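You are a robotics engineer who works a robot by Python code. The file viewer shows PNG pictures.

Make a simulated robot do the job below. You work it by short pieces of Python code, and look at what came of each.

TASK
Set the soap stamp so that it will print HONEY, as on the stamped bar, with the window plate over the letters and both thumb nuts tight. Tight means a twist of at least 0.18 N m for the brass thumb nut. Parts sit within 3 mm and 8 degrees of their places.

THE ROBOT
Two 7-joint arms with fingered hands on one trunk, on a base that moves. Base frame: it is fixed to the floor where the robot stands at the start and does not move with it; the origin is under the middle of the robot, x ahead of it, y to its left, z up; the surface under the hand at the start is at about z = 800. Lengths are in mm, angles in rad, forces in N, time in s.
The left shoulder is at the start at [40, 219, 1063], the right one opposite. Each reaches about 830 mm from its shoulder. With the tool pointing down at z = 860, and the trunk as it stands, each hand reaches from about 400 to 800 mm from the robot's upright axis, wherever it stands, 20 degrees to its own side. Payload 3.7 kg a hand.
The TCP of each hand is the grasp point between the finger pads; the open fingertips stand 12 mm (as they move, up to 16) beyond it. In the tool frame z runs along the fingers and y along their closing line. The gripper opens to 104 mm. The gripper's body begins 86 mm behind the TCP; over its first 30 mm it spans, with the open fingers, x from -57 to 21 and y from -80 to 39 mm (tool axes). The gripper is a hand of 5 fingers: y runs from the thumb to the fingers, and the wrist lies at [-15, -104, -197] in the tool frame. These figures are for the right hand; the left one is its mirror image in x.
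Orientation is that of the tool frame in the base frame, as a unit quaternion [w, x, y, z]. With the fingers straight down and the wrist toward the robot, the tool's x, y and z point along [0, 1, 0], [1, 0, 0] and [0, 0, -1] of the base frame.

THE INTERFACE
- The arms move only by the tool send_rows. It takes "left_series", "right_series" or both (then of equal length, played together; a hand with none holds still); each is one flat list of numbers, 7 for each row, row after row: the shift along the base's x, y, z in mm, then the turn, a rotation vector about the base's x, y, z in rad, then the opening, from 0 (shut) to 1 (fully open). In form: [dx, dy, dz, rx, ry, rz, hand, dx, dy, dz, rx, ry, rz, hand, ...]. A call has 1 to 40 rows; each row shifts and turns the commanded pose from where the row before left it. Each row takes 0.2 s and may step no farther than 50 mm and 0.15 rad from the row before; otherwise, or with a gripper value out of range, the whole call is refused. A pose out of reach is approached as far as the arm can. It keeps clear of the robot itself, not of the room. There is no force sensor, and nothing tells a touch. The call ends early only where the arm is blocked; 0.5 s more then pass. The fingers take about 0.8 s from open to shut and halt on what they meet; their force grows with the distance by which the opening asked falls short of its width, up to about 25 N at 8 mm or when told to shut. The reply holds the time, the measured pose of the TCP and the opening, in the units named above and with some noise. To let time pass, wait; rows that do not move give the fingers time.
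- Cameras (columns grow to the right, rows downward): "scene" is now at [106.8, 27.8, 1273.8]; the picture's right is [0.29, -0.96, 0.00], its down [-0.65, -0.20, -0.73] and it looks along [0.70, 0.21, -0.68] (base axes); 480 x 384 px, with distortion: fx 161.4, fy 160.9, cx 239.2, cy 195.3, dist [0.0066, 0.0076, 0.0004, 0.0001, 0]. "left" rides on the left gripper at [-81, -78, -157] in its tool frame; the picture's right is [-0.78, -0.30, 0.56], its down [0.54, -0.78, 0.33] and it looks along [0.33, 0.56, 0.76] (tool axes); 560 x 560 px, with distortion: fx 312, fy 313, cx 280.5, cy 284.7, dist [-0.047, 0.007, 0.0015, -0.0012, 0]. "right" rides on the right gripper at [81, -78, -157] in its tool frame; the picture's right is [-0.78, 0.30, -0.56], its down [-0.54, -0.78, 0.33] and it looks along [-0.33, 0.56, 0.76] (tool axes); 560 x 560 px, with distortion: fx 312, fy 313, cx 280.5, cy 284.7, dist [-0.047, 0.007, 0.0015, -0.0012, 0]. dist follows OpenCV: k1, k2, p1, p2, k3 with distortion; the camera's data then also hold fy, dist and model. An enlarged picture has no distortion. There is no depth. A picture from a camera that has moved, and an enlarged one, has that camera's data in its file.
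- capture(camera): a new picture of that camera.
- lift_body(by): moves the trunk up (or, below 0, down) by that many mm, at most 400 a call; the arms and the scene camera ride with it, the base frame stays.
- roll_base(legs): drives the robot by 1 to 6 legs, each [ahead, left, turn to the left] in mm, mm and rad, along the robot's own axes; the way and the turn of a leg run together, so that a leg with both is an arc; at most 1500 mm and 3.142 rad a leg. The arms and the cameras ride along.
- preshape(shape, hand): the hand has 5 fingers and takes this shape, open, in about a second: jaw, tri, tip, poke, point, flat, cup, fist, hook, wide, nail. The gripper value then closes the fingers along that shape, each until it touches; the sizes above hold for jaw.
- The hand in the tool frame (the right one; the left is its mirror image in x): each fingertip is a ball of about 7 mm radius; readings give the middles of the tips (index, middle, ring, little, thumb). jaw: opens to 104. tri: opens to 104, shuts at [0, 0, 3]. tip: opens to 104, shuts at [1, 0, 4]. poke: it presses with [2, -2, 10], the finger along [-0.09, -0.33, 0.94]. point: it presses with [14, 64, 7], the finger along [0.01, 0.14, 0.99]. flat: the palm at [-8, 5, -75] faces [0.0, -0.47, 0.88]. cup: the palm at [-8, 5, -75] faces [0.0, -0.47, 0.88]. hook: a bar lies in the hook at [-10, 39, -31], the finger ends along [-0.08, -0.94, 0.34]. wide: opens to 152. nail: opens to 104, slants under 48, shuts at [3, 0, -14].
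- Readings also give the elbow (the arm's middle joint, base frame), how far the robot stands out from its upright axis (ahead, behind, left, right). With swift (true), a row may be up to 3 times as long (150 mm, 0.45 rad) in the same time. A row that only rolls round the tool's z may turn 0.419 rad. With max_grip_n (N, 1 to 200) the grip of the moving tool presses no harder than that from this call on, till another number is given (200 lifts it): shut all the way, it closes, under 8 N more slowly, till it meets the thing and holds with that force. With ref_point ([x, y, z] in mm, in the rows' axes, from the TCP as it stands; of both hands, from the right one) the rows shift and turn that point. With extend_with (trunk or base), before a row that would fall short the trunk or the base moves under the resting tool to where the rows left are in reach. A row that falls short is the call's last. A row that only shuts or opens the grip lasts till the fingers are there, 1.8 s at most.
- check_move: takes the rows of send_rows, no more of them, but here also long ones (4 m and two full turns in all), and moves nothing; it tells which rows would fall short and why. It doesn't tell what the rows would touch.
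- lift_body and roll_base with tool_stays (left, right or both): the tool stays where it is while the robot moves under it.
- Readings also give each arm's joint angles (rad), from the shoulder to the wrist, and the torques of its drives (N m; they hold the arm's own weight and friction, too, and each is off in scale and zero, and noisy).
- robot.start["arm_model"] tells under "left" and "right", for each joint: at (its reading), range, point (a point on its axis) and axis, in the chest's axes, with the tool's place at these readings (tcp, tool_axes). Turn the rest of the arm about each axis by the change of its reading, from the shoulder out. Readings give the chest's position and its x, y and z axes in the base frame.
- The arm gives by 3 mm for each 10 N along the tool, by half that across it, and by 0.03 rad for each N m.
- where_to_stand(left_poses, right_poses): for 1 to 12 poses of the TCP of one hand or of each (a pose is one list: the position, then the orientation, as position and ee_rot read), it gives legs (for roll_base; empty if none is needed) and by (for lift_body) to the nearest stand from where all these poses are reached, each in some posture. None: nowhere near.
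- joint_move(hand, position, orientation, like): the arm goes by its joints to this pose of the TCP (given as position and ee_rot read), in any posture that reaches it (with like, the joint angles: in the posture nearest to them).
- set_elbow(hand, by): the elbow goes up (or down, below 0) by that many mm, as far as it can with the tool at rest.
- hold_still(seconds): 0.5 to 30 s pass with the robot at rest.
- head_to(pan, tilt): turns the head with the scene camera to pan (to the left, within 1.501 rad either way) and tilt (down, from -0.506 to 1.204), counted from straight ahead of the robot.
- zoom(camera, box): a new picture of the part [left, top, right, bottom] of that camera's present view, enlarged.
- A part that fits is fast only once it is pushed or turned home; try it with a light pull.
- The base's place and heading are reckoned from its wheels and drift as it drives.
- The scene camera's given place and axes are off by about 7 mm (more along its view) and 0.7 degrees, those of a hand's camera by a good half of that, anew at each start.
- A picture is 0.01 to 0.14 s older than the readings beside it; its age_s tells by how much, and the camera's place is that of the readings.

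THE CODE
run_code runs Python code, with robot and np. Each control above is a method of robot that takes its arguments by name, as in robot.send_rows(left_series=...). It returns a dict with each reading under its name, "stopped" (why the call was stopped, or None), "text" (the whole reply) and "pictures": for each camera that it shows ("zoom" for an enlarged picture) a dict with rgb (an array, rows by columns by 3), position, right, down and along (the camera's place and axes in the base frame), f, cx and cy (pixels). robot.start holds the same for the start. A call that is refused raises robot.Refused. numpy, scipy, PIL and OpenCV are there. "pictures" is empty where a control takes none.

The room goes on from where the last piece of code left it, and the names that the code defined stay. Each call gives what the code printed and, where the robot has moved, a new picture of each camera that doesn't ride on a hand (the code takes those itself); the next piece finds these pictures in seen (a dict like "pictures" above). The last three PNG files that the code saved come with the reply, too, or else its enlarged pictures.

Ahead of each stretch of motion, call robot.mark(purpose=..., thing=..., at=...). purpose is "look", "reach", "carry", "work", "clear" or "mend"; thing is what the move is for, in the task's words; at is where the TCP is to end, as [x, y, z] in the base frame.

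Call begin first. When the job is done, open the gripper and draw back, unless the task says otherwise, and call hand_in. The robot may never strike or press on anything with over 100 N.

Request:
begin()

```text
The code runs in /workdir/runs/start0.
t: 0.0
left_position: [349.4, 348.7, 1047.9]
left_ee_rot: [0.0, 0.708, 0.707, -0.002]
left_gripper_width: 103.4
left_shape: jaw
left_fingertips: [[-6.0, 58.0, 2.3], [11.2, 58.6, 4.1], [28.2, 59.9, 0.3], [42.9, 57.3, -18.5], [-0.1, -59.3, 2.1]]
left_joint angles: [0.182, 1.682, 0.496, 2.215, 1.669, -1.536, 0.693]
left_joint torques: [5.31, 10.09, 5.07, -2.48, -0.42, 0.64, 0.05]
left_elbow: [47.2, 534.2, 1109.8]
right_position: [554.7, -32.3, 1106.5]
right_ee_rot: [-0.001, 0.707, 0.707, -0.001]
right_gripper_width: 103.4
right_shape: jaw
right_fingertips: [[6.5, 57.9, 2.4], [-10.7, 58.5, 4.1], [-27.4, 58.9, -0.6], [-42.9, 56.6, -19.1], [0.4, -59.1, 2.4]]
right_joint angles: [1.827, 0.229, -1.122, 1.325, -2.035, 1.798, -2.185]
right_joint torques: [15.53, 0.52, 5.57, 0.14, -0.68, -0.36, 0.05]
right_elbow: [338.5, -273.2, 1151.6]
trunk travel left (down, up): [-300.0, 171.0]
robot x, y, heading: [-3.7, 0.9, -0.004]
stands out: [632.0, 399.0, 605.0, 348.0]
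chest position: [0.2, 2.2, 1063.0]
chest axes: [[1.0, 0.0, -0.0012], [0.0, 1.0, -0.0017], [0.0012, 0.0017, 1.0]]
head pan, tilt: [0.291, 0.745]
at 0 s; pictures: scene
```

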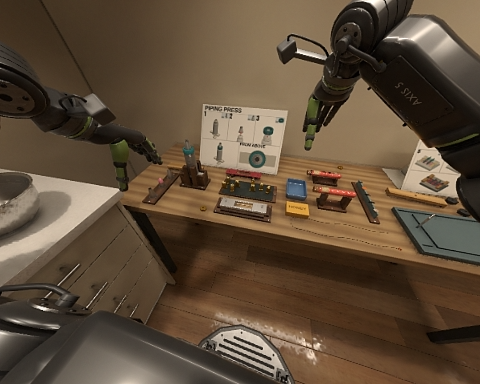

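```python
from PIL import Image
import json
def save(p,name):
    Image.fromarray(np.asarray(p['rgb']).astype(np.uint8)).save(name)
def info(p):
    return {k:(np.round(v,4).tolist() if k!='rgb' and not isinstance(v,str) else (v.shape if k=='rgb' else v)) for k,v in p.items() if v is not None}
print(robot.start.keys())
print(robot.start['arm_model'])
r=robot.zoom(camera='scene',box=[130,90,410,250]); p=r['pictures']['zoom']; print(info(p)); save(p,'a.png')
r=robot.zoom(camera='scene',box=[205,155,295,227]); p=r['pictures']['zoom']; print(info(p)); save(p,'b.png')
r=robot.zoom(camera='scene',box=[275,155,385,243]); p=r['pictures']['zoom']; print(info(p)); save(p,'c.png')
```

```text
dict_keys(['stopped', 'text', 't', 'left_position', 'left_ee_rot', 'left_gripper_width', 'left_shape', 'left_fingertips', 'left_joint angles', 'left_joint torques', 'left_elbow', 'right_position', 'right_ee_rot', 'right_gripper_width', 'right_shape', 'right_fingertips', 'right_joint angles', 'right_joint torques', 'right_elbow', 'trunk travel left (down, up)', 'robot x, y, heading', 'stands out', 'chest position', 'chest axes', 'head pan, tilt', 'pictures', 'arm_model'])
{'left': {'at': [0.18204, 1.68232, 0.49637, 2.21465, 1.66801, -1.53537, 0.69307], 'range': [[-1.15192, 2.96706], [-0.40143, 2.56563], [-2.56563, 2.56563], [0.03491, 2.51327], [-2.86234, 2.86234], [-2.00713, 2.00713], [-3.00197, 3.00197]], 'point': [[38.8, 148.8, 0.9], [38.8, 217.4, 1.0], [36.9, 311.9, 11.6], [47.9, 531.4, 48.7], [116.4, 486.8, 98.7], [242.8, 359.4, 185.0], [275.9, 359.5, 141.1]], 'axis': [[0.0, -1.0, -0.0017], [0.9833, -0.0003, 0.1822], [0.0203, -0.9936, -0.1111], [0.6275, 0.0991, -0.7723], [-0.6347, 0.6397, -0.4335], [-0.5099, -0.7682, -0.3871], [-0.6028, -0.0019, 0.7979]], 'slides': [False, False, False, False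, False, False, False], 'tcp': [347.5, 344.9, -12.2], 'tool_axes': [[0.0001, 1.0, 0.0025], [1.0, -0.0001, 0.0013], [0.0013, 0.0025, -1.0]]}, 'right': {'at': [1.82736, 0.22794, -1.12155, 1.32418, -2.0354, 1.79717, -2.18533], 'range': [[-1.15192, 2.96706], [-0.40143, 2.56563], [-2.56563, 2.56563], [0.03491, 2.51327], [-2.86234, 2.86234], [-2.00713, 2.00713], [-3.00197, 3.00197]], 'point': [[38.8, -152.4, 0.4], [38.8, -220.9, 0.3], [128.4, -242.5, 23.8], [339.3, -275.2, 88.3], [386.5, -209.4, 139.5], [448.9, -51.1, 242.9], [482.1, -51.0, 199.0]], 'axis': [[0.0, -1.0, -0.0017], [0.2548, 0.0016, -0.967], [0.942, -0.2264, 0.2479], [-0.3245, -0.4244, 0.8453], [0.3135, 0.7949, 0.5195], [-0.6525, 0.5778, -0.4904], [0.602, 0.0021, -0.7985]], 'slides': [False, False, False, False, False, False, False], 'tcp': [553.4, -35.6, 45.8], 'tool_axes': [[-0.0001, 1.0, 0.0025], [1.0, 0.0001, 0.0002], [0.0002, 0.0025, -1.0]]}}
{'position': [106.8, 27.8, 1273.8], 'right': [0.2875, -0.9578, 0.0013], 'down': [-0.6505, -0.1962, -0.7337], 'along': [0.703, 0.2101, -0.6795], 'f': 280.0, 'cx': 188.5, 'cy': 235.7, 'age_s': 0.022, 'rgb': (384, 480, 3)}
{'position': [106.8, 27.8, 1273.8], 'right': [0.2875, -0.9578, 0.0013], 'down': [-0.6505, -0.1962, -0.7337], 'along': [0.703, 0.2101, -0.6795], 'f': 857.8, 'cx': 182.6, 'cy': 214.9, 'age_s': 0.022, 'rgb': (384, 480, 3)}
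{'position': [106.8, 27.8, 1273.8], 'right': [0.2875, -0.9578, 0.0013], 'down': [-0.6505, -0.1962, -0.7337], 'along': [0.703, 0.2101, -0.6795], 'f': 703.4, 'cx': -152.3, 'cy': 175.8, 'age_s': 0.022, 'rgb': (384, 480, 3)}
at 0 s; pictures: a.png, b.png, c.png
```

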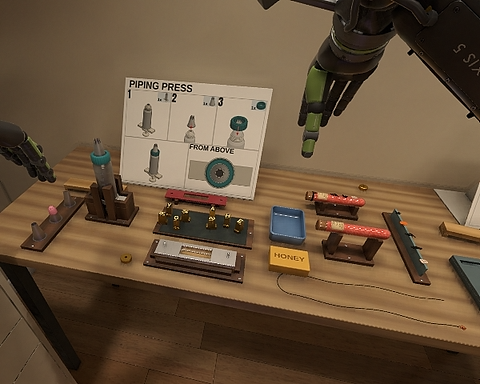

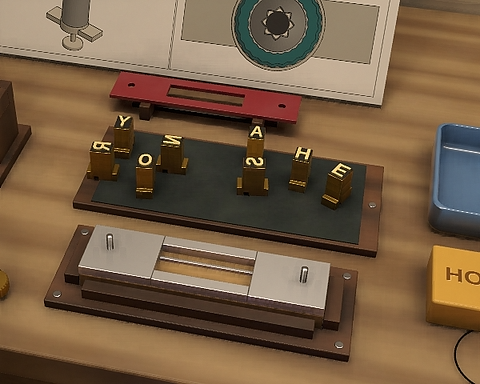

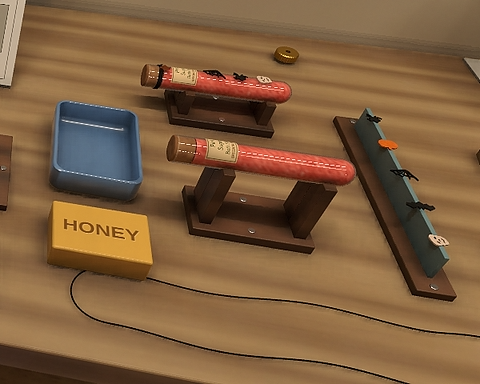

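```python
def zm(cam,box,name,scale=2):
    r=robot.zoom(camera=cam,box=box); p=r['pictures']['zoom']
    im=Image.fromarray(np.asarray(p['rgb']).astype(np.uint8))
    if scale!=1: im=im.resize((im.width*scale,im.height*scale),Image.BICUBIC)
    im.save(name); return p
Z={}
Z['let']=zm('scene',[215,160,280,212],'a.png')
Z['hold']=zm('scene',[210,180,275,232],'b.png')
Z['nut1']=zm('scene',[175,180,240,232],'c.png')
for k in Z: print(k,info(Z[k]))
print(info(robot.start['pictures']['scene']))
```

```text
let {'position': [106.8, 27.8, 1273.8], 'right': [0.2875, -0.9578, 0.0013], 'down': [-0.6505, -0.1962, -0.7337], 'along': [0.703, 0.2101, -0.6795], 'f': 1188.6, 'cx': 178.9, 'cy': 260.6, 'age_s': 0.022, 'rgb': (384, 480, 3)}
hold {'position': [106.8, 27.8, 1273.8], 'right': [0.2875, -0.9578, 0.0013], 'down': [-0.6505, -0.1962, -0.7337], 'along': [0.703, 0.2101, -0.6795], 'f': 1188.6, 'cx': 215.4, 'cy': 113.2, 'age_s': 0.022, 'rgb': (384, 480, 3)}
nut1 {'position': [106.8, 27.8, 1273.8], 'right': [0.2875, -0.9578, 0.0013], 'down': [-0.6505, -0.1962, -0.7337], 'along': [0.703, 0.2101, -0.6795], 'f': 1188.6, 'cx': 473.2, 'cy': 113.2, 'age_s': 0.022, 'rgb': (384, 480, 3)}
{'position': [106.8, 27.8, 1273.8], 'right': [0.2875, -0.9578, 0.0013], 'down': [-0.6505, -0.1962, -0.7337], 'along': [0.703, 0.2101, -0.6795], 'f': 161.4, 'cx': 239.2, 'cy': 195.3, 'fy': 160.9, 'dist': [0.0066, 0.0076, 0.0004, 0.0001, 0.0], 'model': 'radial', 'age_s': 0.022, 'rgb': (384, 480, 3)}
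at 0 s; pictures: a.png, b.png, c.png
```

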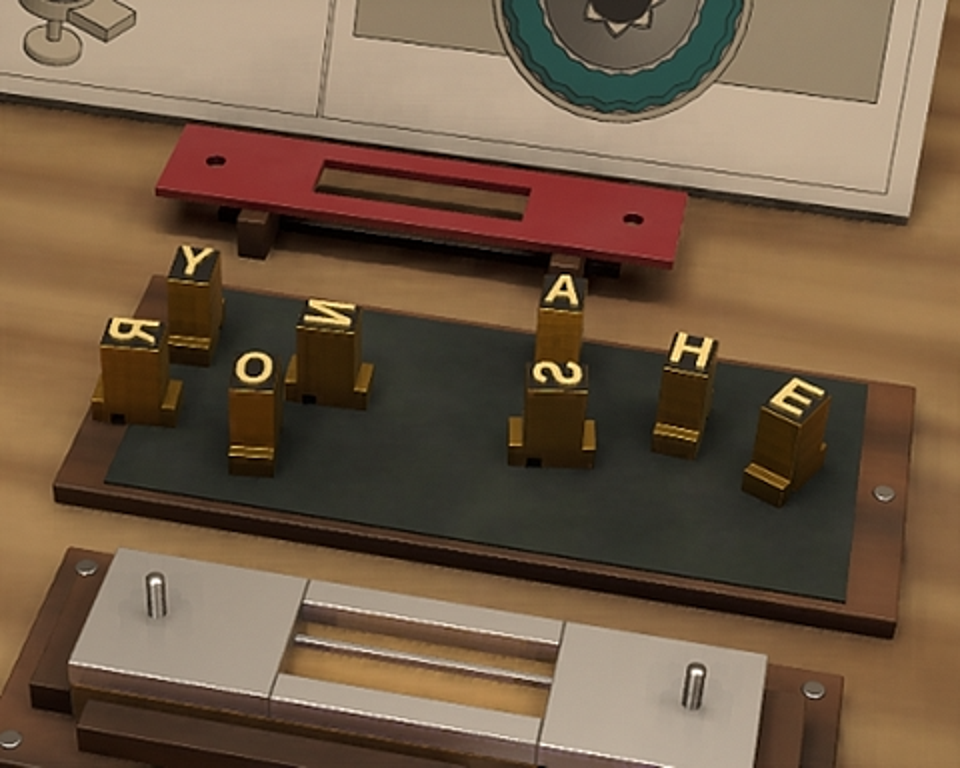

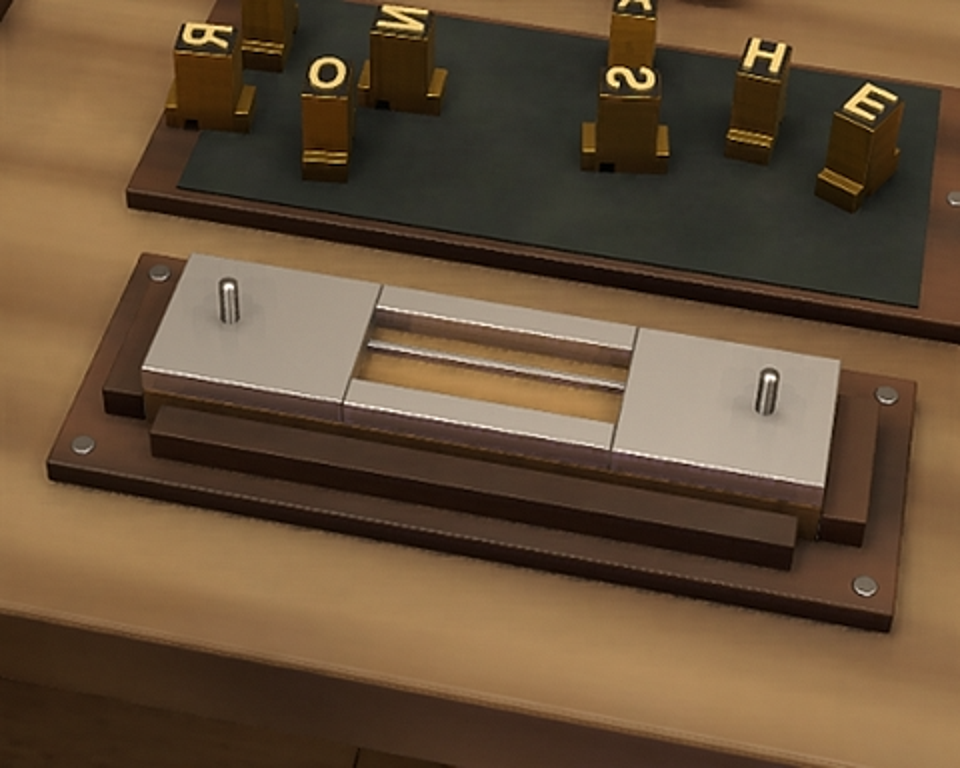

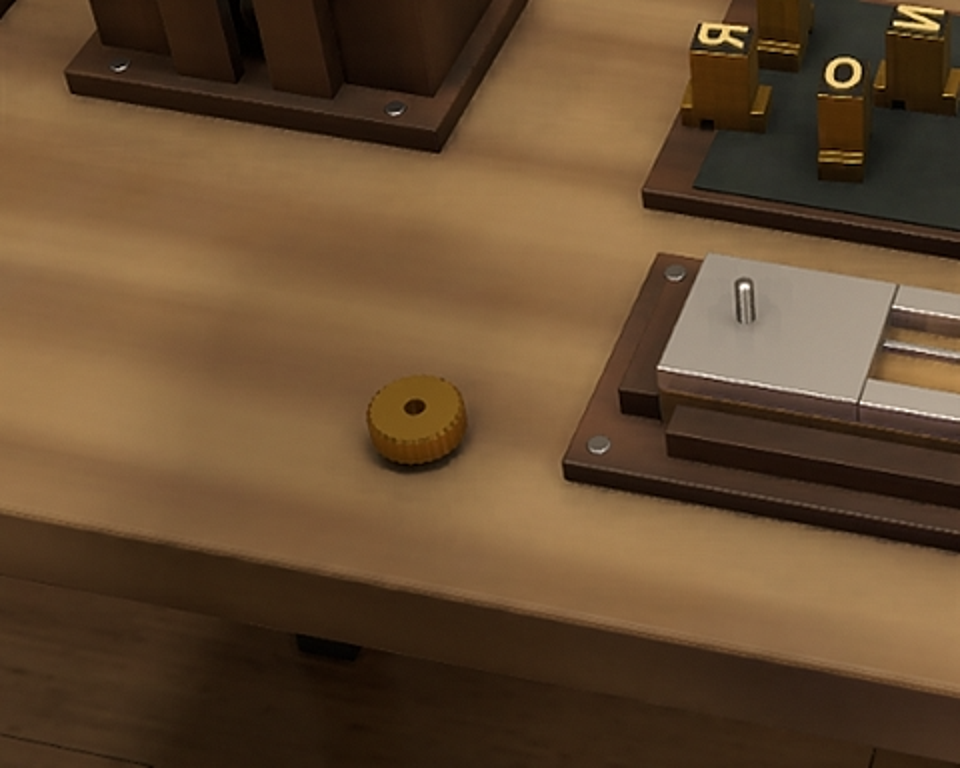

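```python
pl=robot.capture(camera='left')['pictures']['left']; pr=robot.capture(camera='right')['pictures']['right']
print(info(pl)); print(info(pr))
save(pl,'a.png'); save(pr,'b.png')
Z['soap']=zm('scene',[270,165,335,217],'c.png')
```

```text
{'position': [270.9, 267.8, 1205.8], 'right': [-0.2977, -0.7763, -0.5557], 'down': [-0.7769, 0.5352, -0.3314], 'along': [0.5547, 0.3331, -0.7625], 'f': 312.0, 'cx': 280.5, 'cy': 284.7, 'fy': 313.0, 'dist': [-0.047, 0.007, 0.0015, -0.0012, 0.0], 'model': 'radial', 'age_s': 0.044, 'rgb': (560, 560, 3)}
{'position': [479.2, 49.7, 1262.7], 'right': [0.2968, -0.7761, 0.5564], 'down': [-0.7782, -0.5343, -0.3301], 'along': [0.5534, -0.335, -0.7625], 'f': 312.0, 'cx': 280.5, 'cy': 284.7, 'fy': 313.0, 'dist': [-0.047, 0.007, 0.0015, -0.0012, 0.0], 'model': 'radial', 'age_s': 0.043, 'rgb': (560, 560, 3)}
at 0 s; pictures: a.png, b.png, c.png
```

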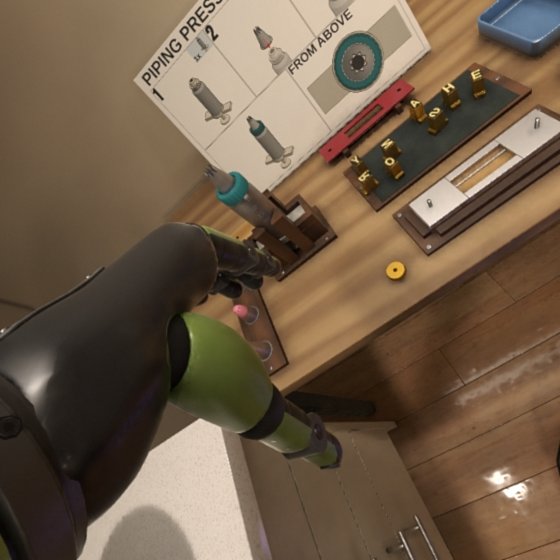

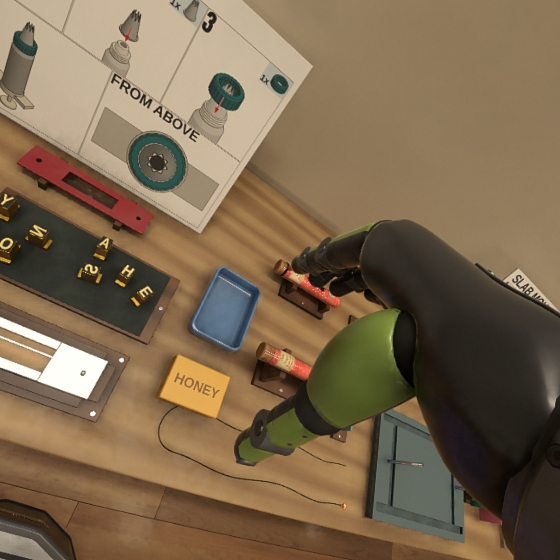

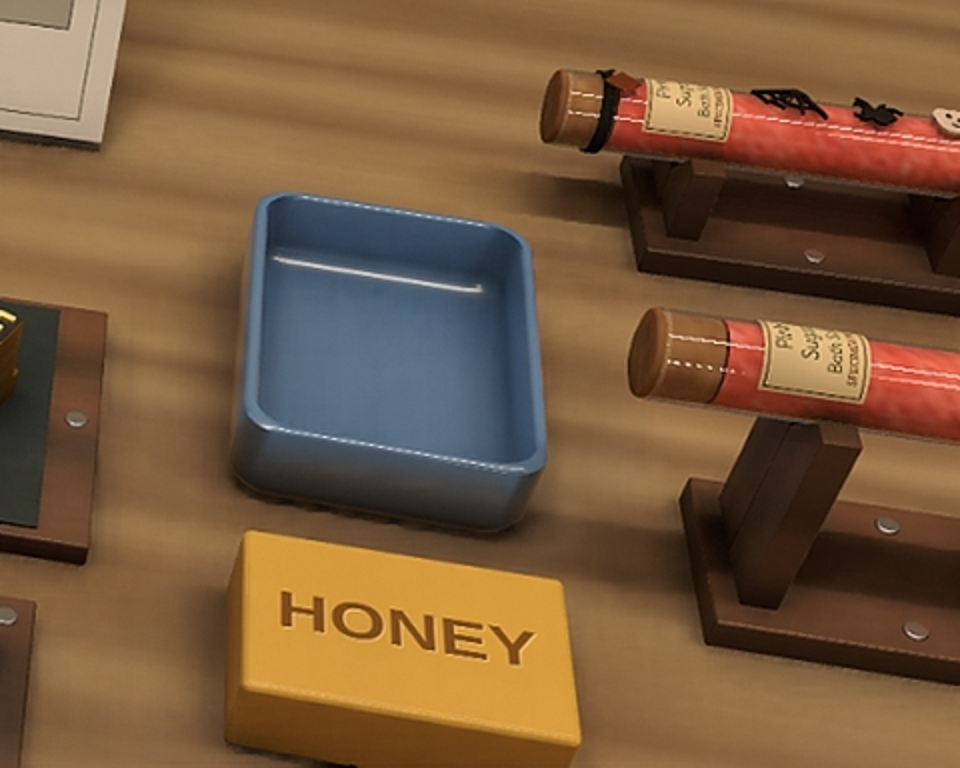

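```python
Z['R_let']=zm('right',[0,180,160,340],'a.png')
Z['R_hold']=zm('right',[0,295,135,430],'b.png')
Z['L_let']=zm('left',[340,55,500,215],'c.png')
for k in ['R_let','R_hold','L_let']: print(k,info(Z[k]))
```

```text
R_let {'position': [479.2, 49.7, 1262.7], 'right': [0.2968, -0.7761, 0.5564], 'down': [-0.7782, -0.5343, -0.3301], 'along': [0.5534, -0.335, -0.7625], 'f': 1026.8, 'cx': 958.7, 'cy': 366.2, 'age_s': 0.043, 'rgb': (560, 560, 3)}
R_hold {'position': [479.2, 49.7, 1262.7], 'right': [0.2968, -0.7761, 0.5564], 'down': [-0.7782, -0.5343, -0.3301], 'along': [0.5534, -0.335, -0.7625], 'f': 1205.1, 'cx': 1126.7, 'cy': -30.1, 'age_s': 0.043, 'rgb': (560, 560, 3)}
L_let {'position': [270.9, 267.8, 1205.8], 'right': [-0.2977, -0.7763, -0.5557], 'down': [-0.7769, 0.5352, -0.3314], 'along': [0.5547, 0.3331, -0.7625], 'f': 1019.5, 'cx': -195.7, 'cy': 788.2, 'age_s': 0.044, 'rgb': (560, 560, 3)}
at 0 s; pictures: a.png, b.png, c.png
```

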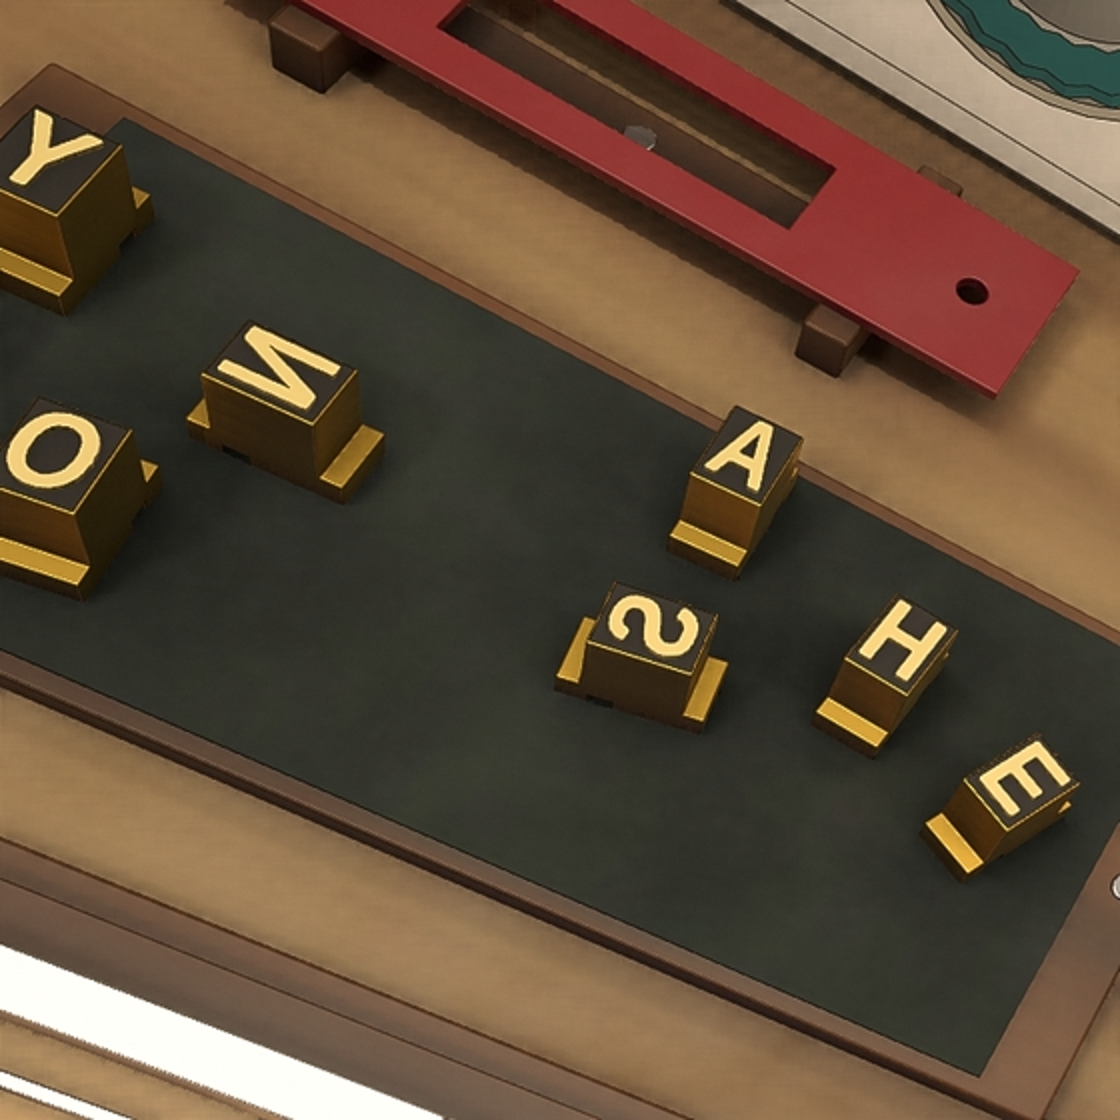

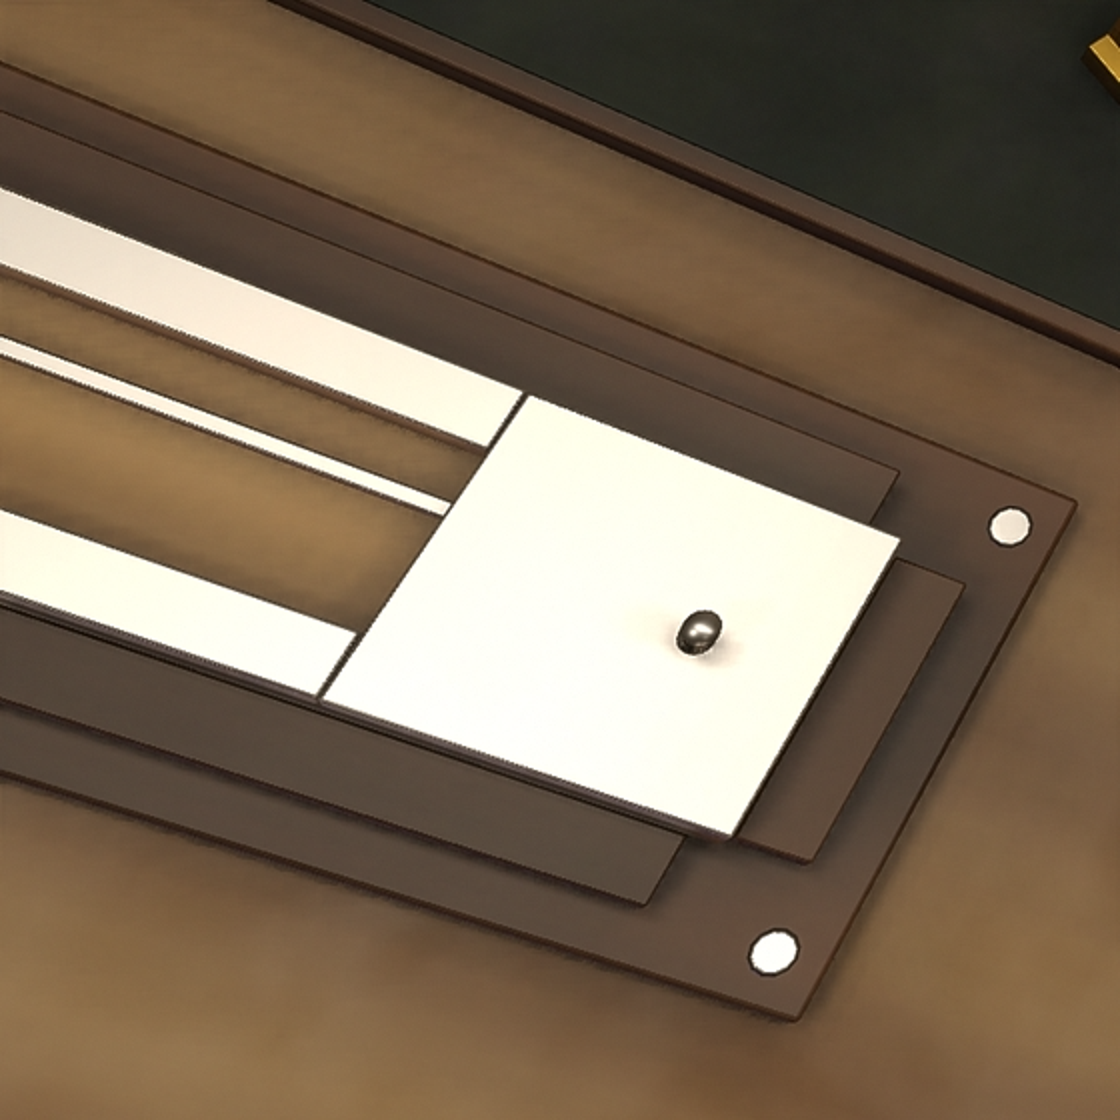

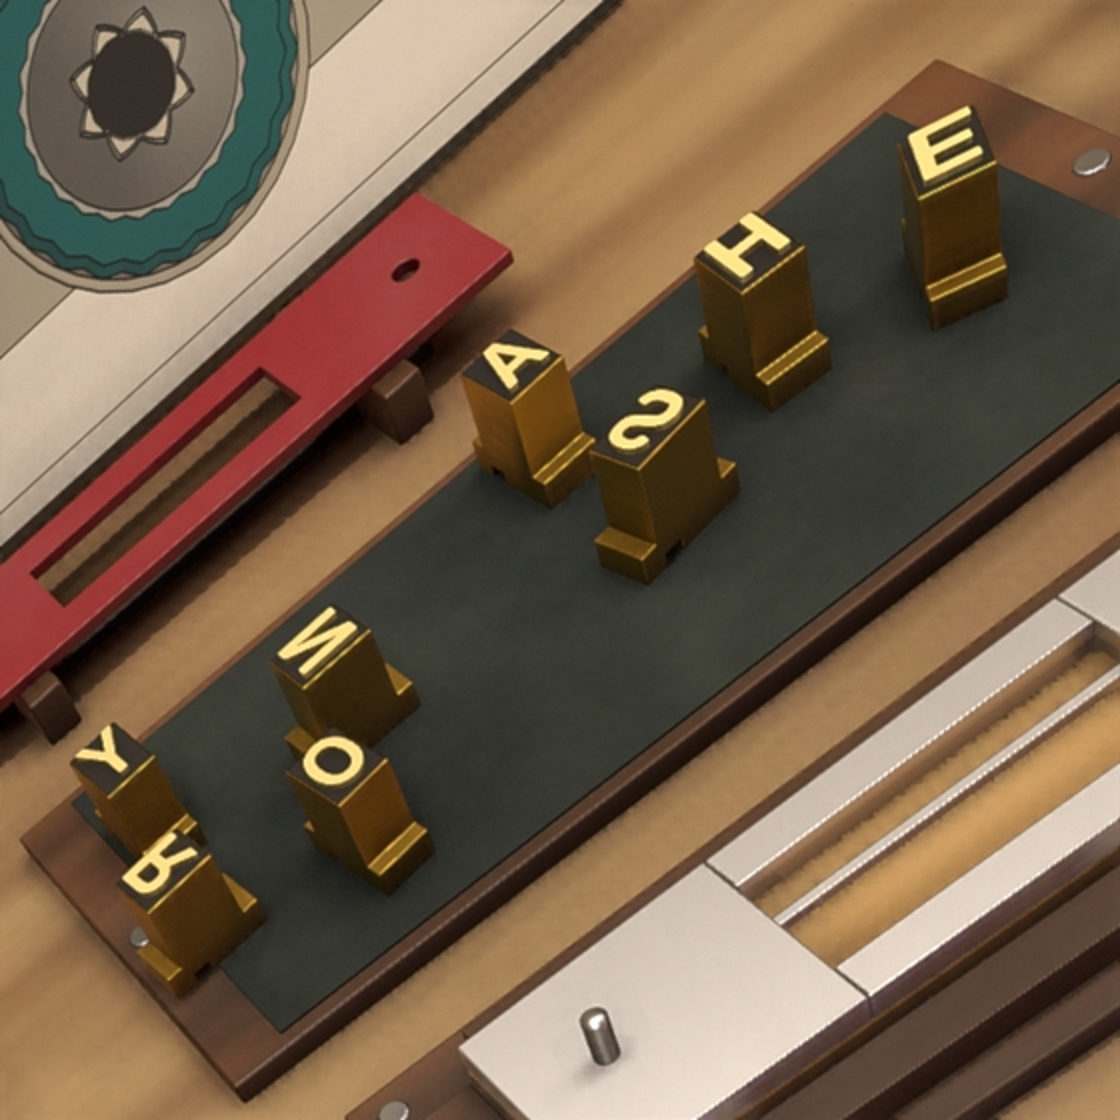

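```python
Z['L_HE']=zm('left',[425,55,505,135],'a.png')
Z['R_HE']=zm('right',[100,250,170,320],'b.png')
Z['L_ON']=zm('left',[338,125,418,205],'c.png')
```

```text
at 0 s; pictures: a.png, b.png, c.png
```

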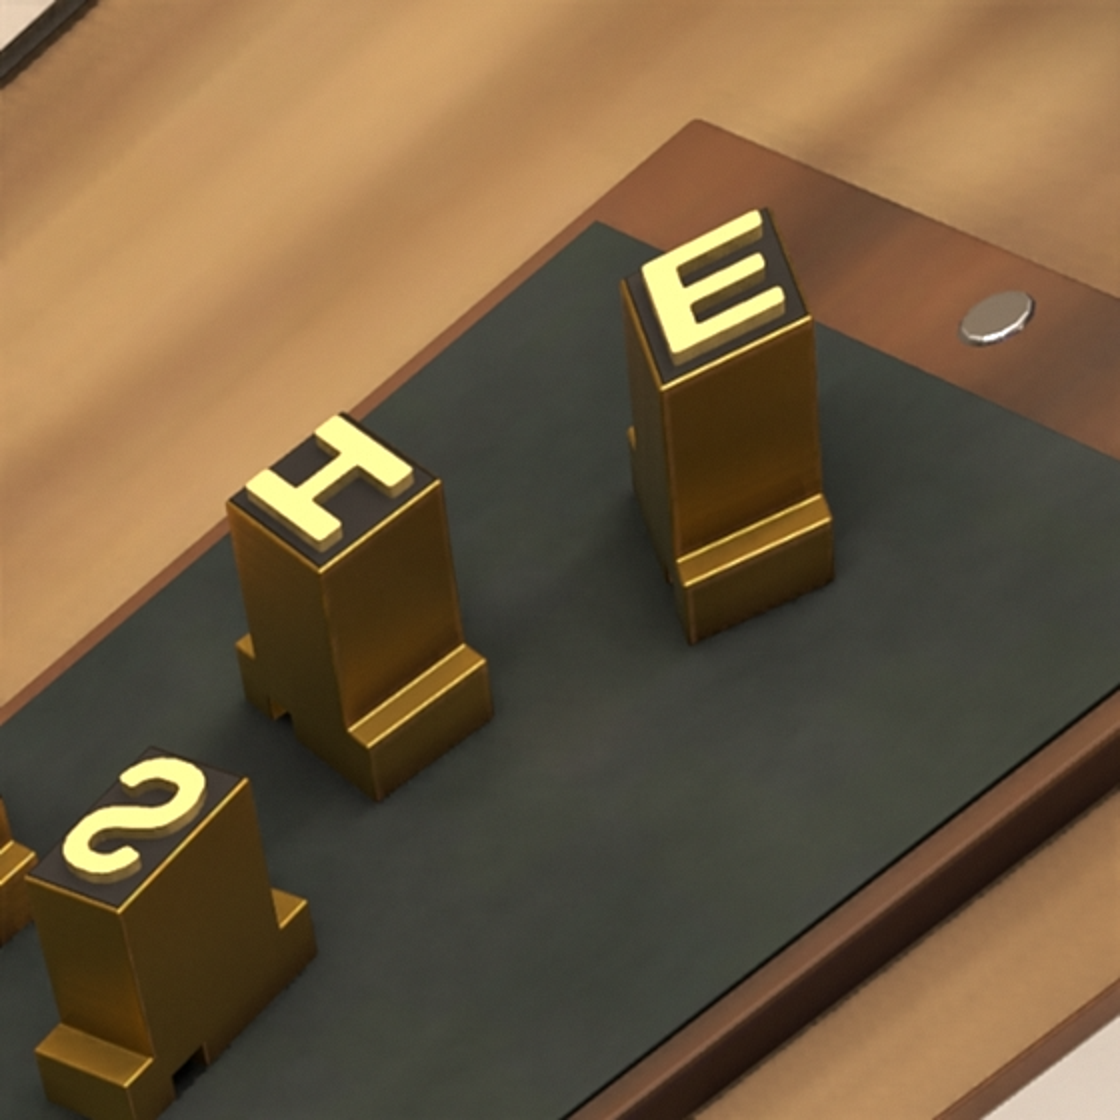

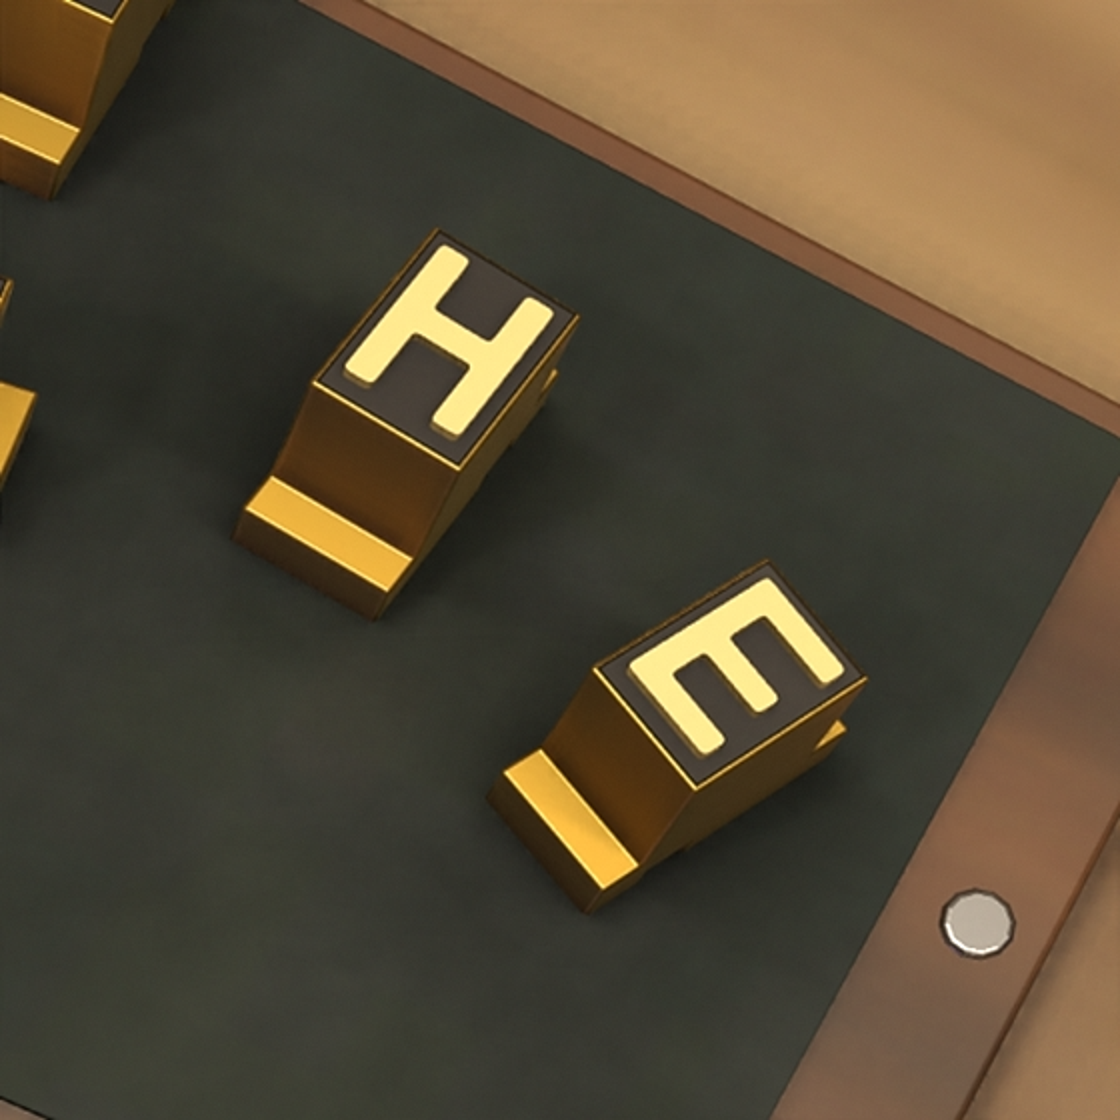

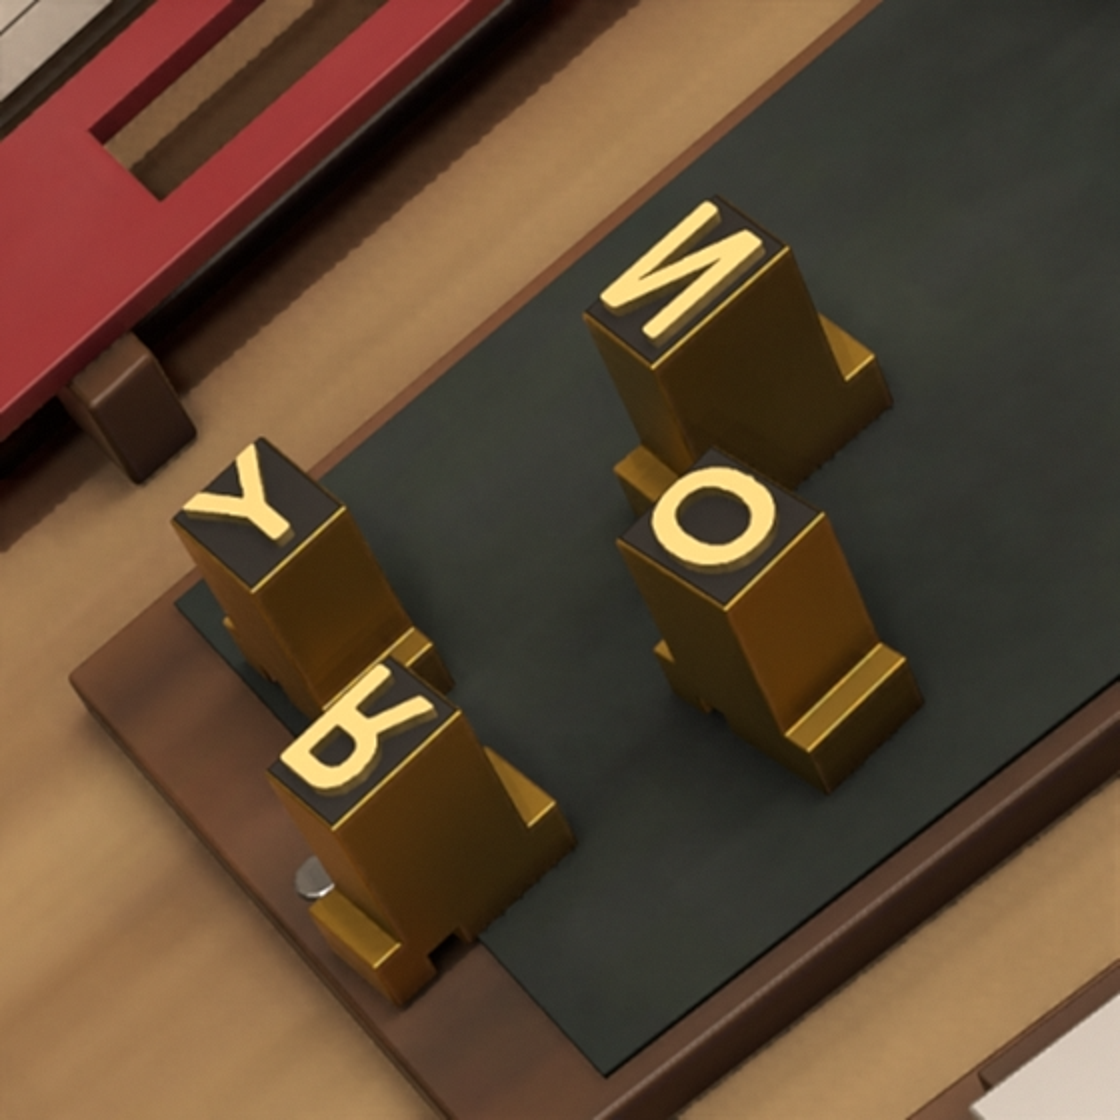

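```python
from scipy.spatial.transform import Rotation as Rot
from scipy.optimize import least_squares
import cv2
np.set_printoptions(precision=2,suppress=True,linewidth=150)
def camR(p):
    M=np.array([p['right'],p['down'],p['along']],float).T
    U,S,Vt=np.linalg.svd(M); return U@Vt
def ray(p,uv,s=2):
    u=(uv[0]+.5)/s-.5; v=(uv[1]+.5)/s-.5
    d=camR(p)@np.array([(u-p['cx'])/p['f'],(v-p['cy'])/p['f'],1.]); return np.array(p['position'],float),d/np.linalg.norm(d)
def proj(p,X,s=2):
    c=(np.atleast_2d(X)-np.array(p['position']))@camR(p)
    uv=np.stack([c[:,0]/c[:,2]*p['f']+p['cx'],c[:,1]/c[:,2]*p['f']+p['cy']],1)
    return (uv+.5)*s-.5
def onz(p,uv,z,s=2):
    o,d=ray(p,uv,s); return o+d*(z-o[2])/d[2]
def tri(obs):
    A=np.zeros((3,3));b=np.zeros(3);rs=[]
    for p,uv in obs:
        o,d=ray(p,uv); P=np.eye(3)-np.outer(d,d); A+=P;b+=P@o; rs.append((o,P))
    X=np.linalg.solve(A,b); return X,np.array([np.linalg.norm(P@(X-o)) for o,P in rs])
for n,a,b in [('Hfl',(437,229),(228,502)),('Hfr',(579,316),(345,411)),('Hnr',(458,467),(441,481)),('Hnl',(313,381),(322,572)),
 ('Efl',(767,560),(622,281)),('Efr',(867,677),(768,208)),('Enr',(696,788),(811,318)),('Enl',(594,668),(664,389)),
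 ('Hbl',(232,538),(377,800)),('Hbr',(377,620),(493,711)),('Htl',(246,509),(369,746)),('Htr',(389,592),(486,660)),('riv',(978,923),(997,317))]:
    print(n,*tri([(Z['R_HE'],a),(Z['L_HE'],b)]))
print(tri([(Z['R_HE'],(978,923)),(Z['let'],(884,493))]),tri([(Z['L_HE'],(997,317)),(Z['let'],(884,493))]))
Z['L_hold']=zm('left',[430,95,560,225],'a.png')
Z['L_hold2']=zm('left',[380,150,510,280],'b.png')
Z['R_plate']=zm('right',[15,120,160,265],'c.png')
```

```text
Hfl [668.29  83.2  836.59] [4.05 4.05]
Hfr [667.95  69.91 836.75] [4.07 4.07]
Hnr [650.4   70.43 836.64] [4.17 4.17]
Hnl [650.67  83.56 836.52] [4.14 4.14]
Efl [657.37  45.91 836.51] [3.97 3.97]
Efr [652.63  33.56 836.41] [4.01 4.01]
Enr [636.24  40.17 836.3 ] [4.05 4.05]
Enl [640.97  52.38 836.46] [4.1 4.1]
Hbl [646.6   83.61 806.55] [4.05 4.05]
Hbr [646.48  70.05 806.83] [3.99 3.99]
Htl [646.58  83.52 814.42] [4.01 4.01]
Htr [646.41  70.2  814.28] [4.04 4.04]
riv [649.88  12.09 805.07] [4.12 4.12]
(array([653.22,  21.47, 802.18]), array([6.87, 6.87])) (array([619.4 ,  27.95, 831.8 ]), array([1.32, 1.32]))
at 0 s; pictures: a.png, b.png, c.png
```

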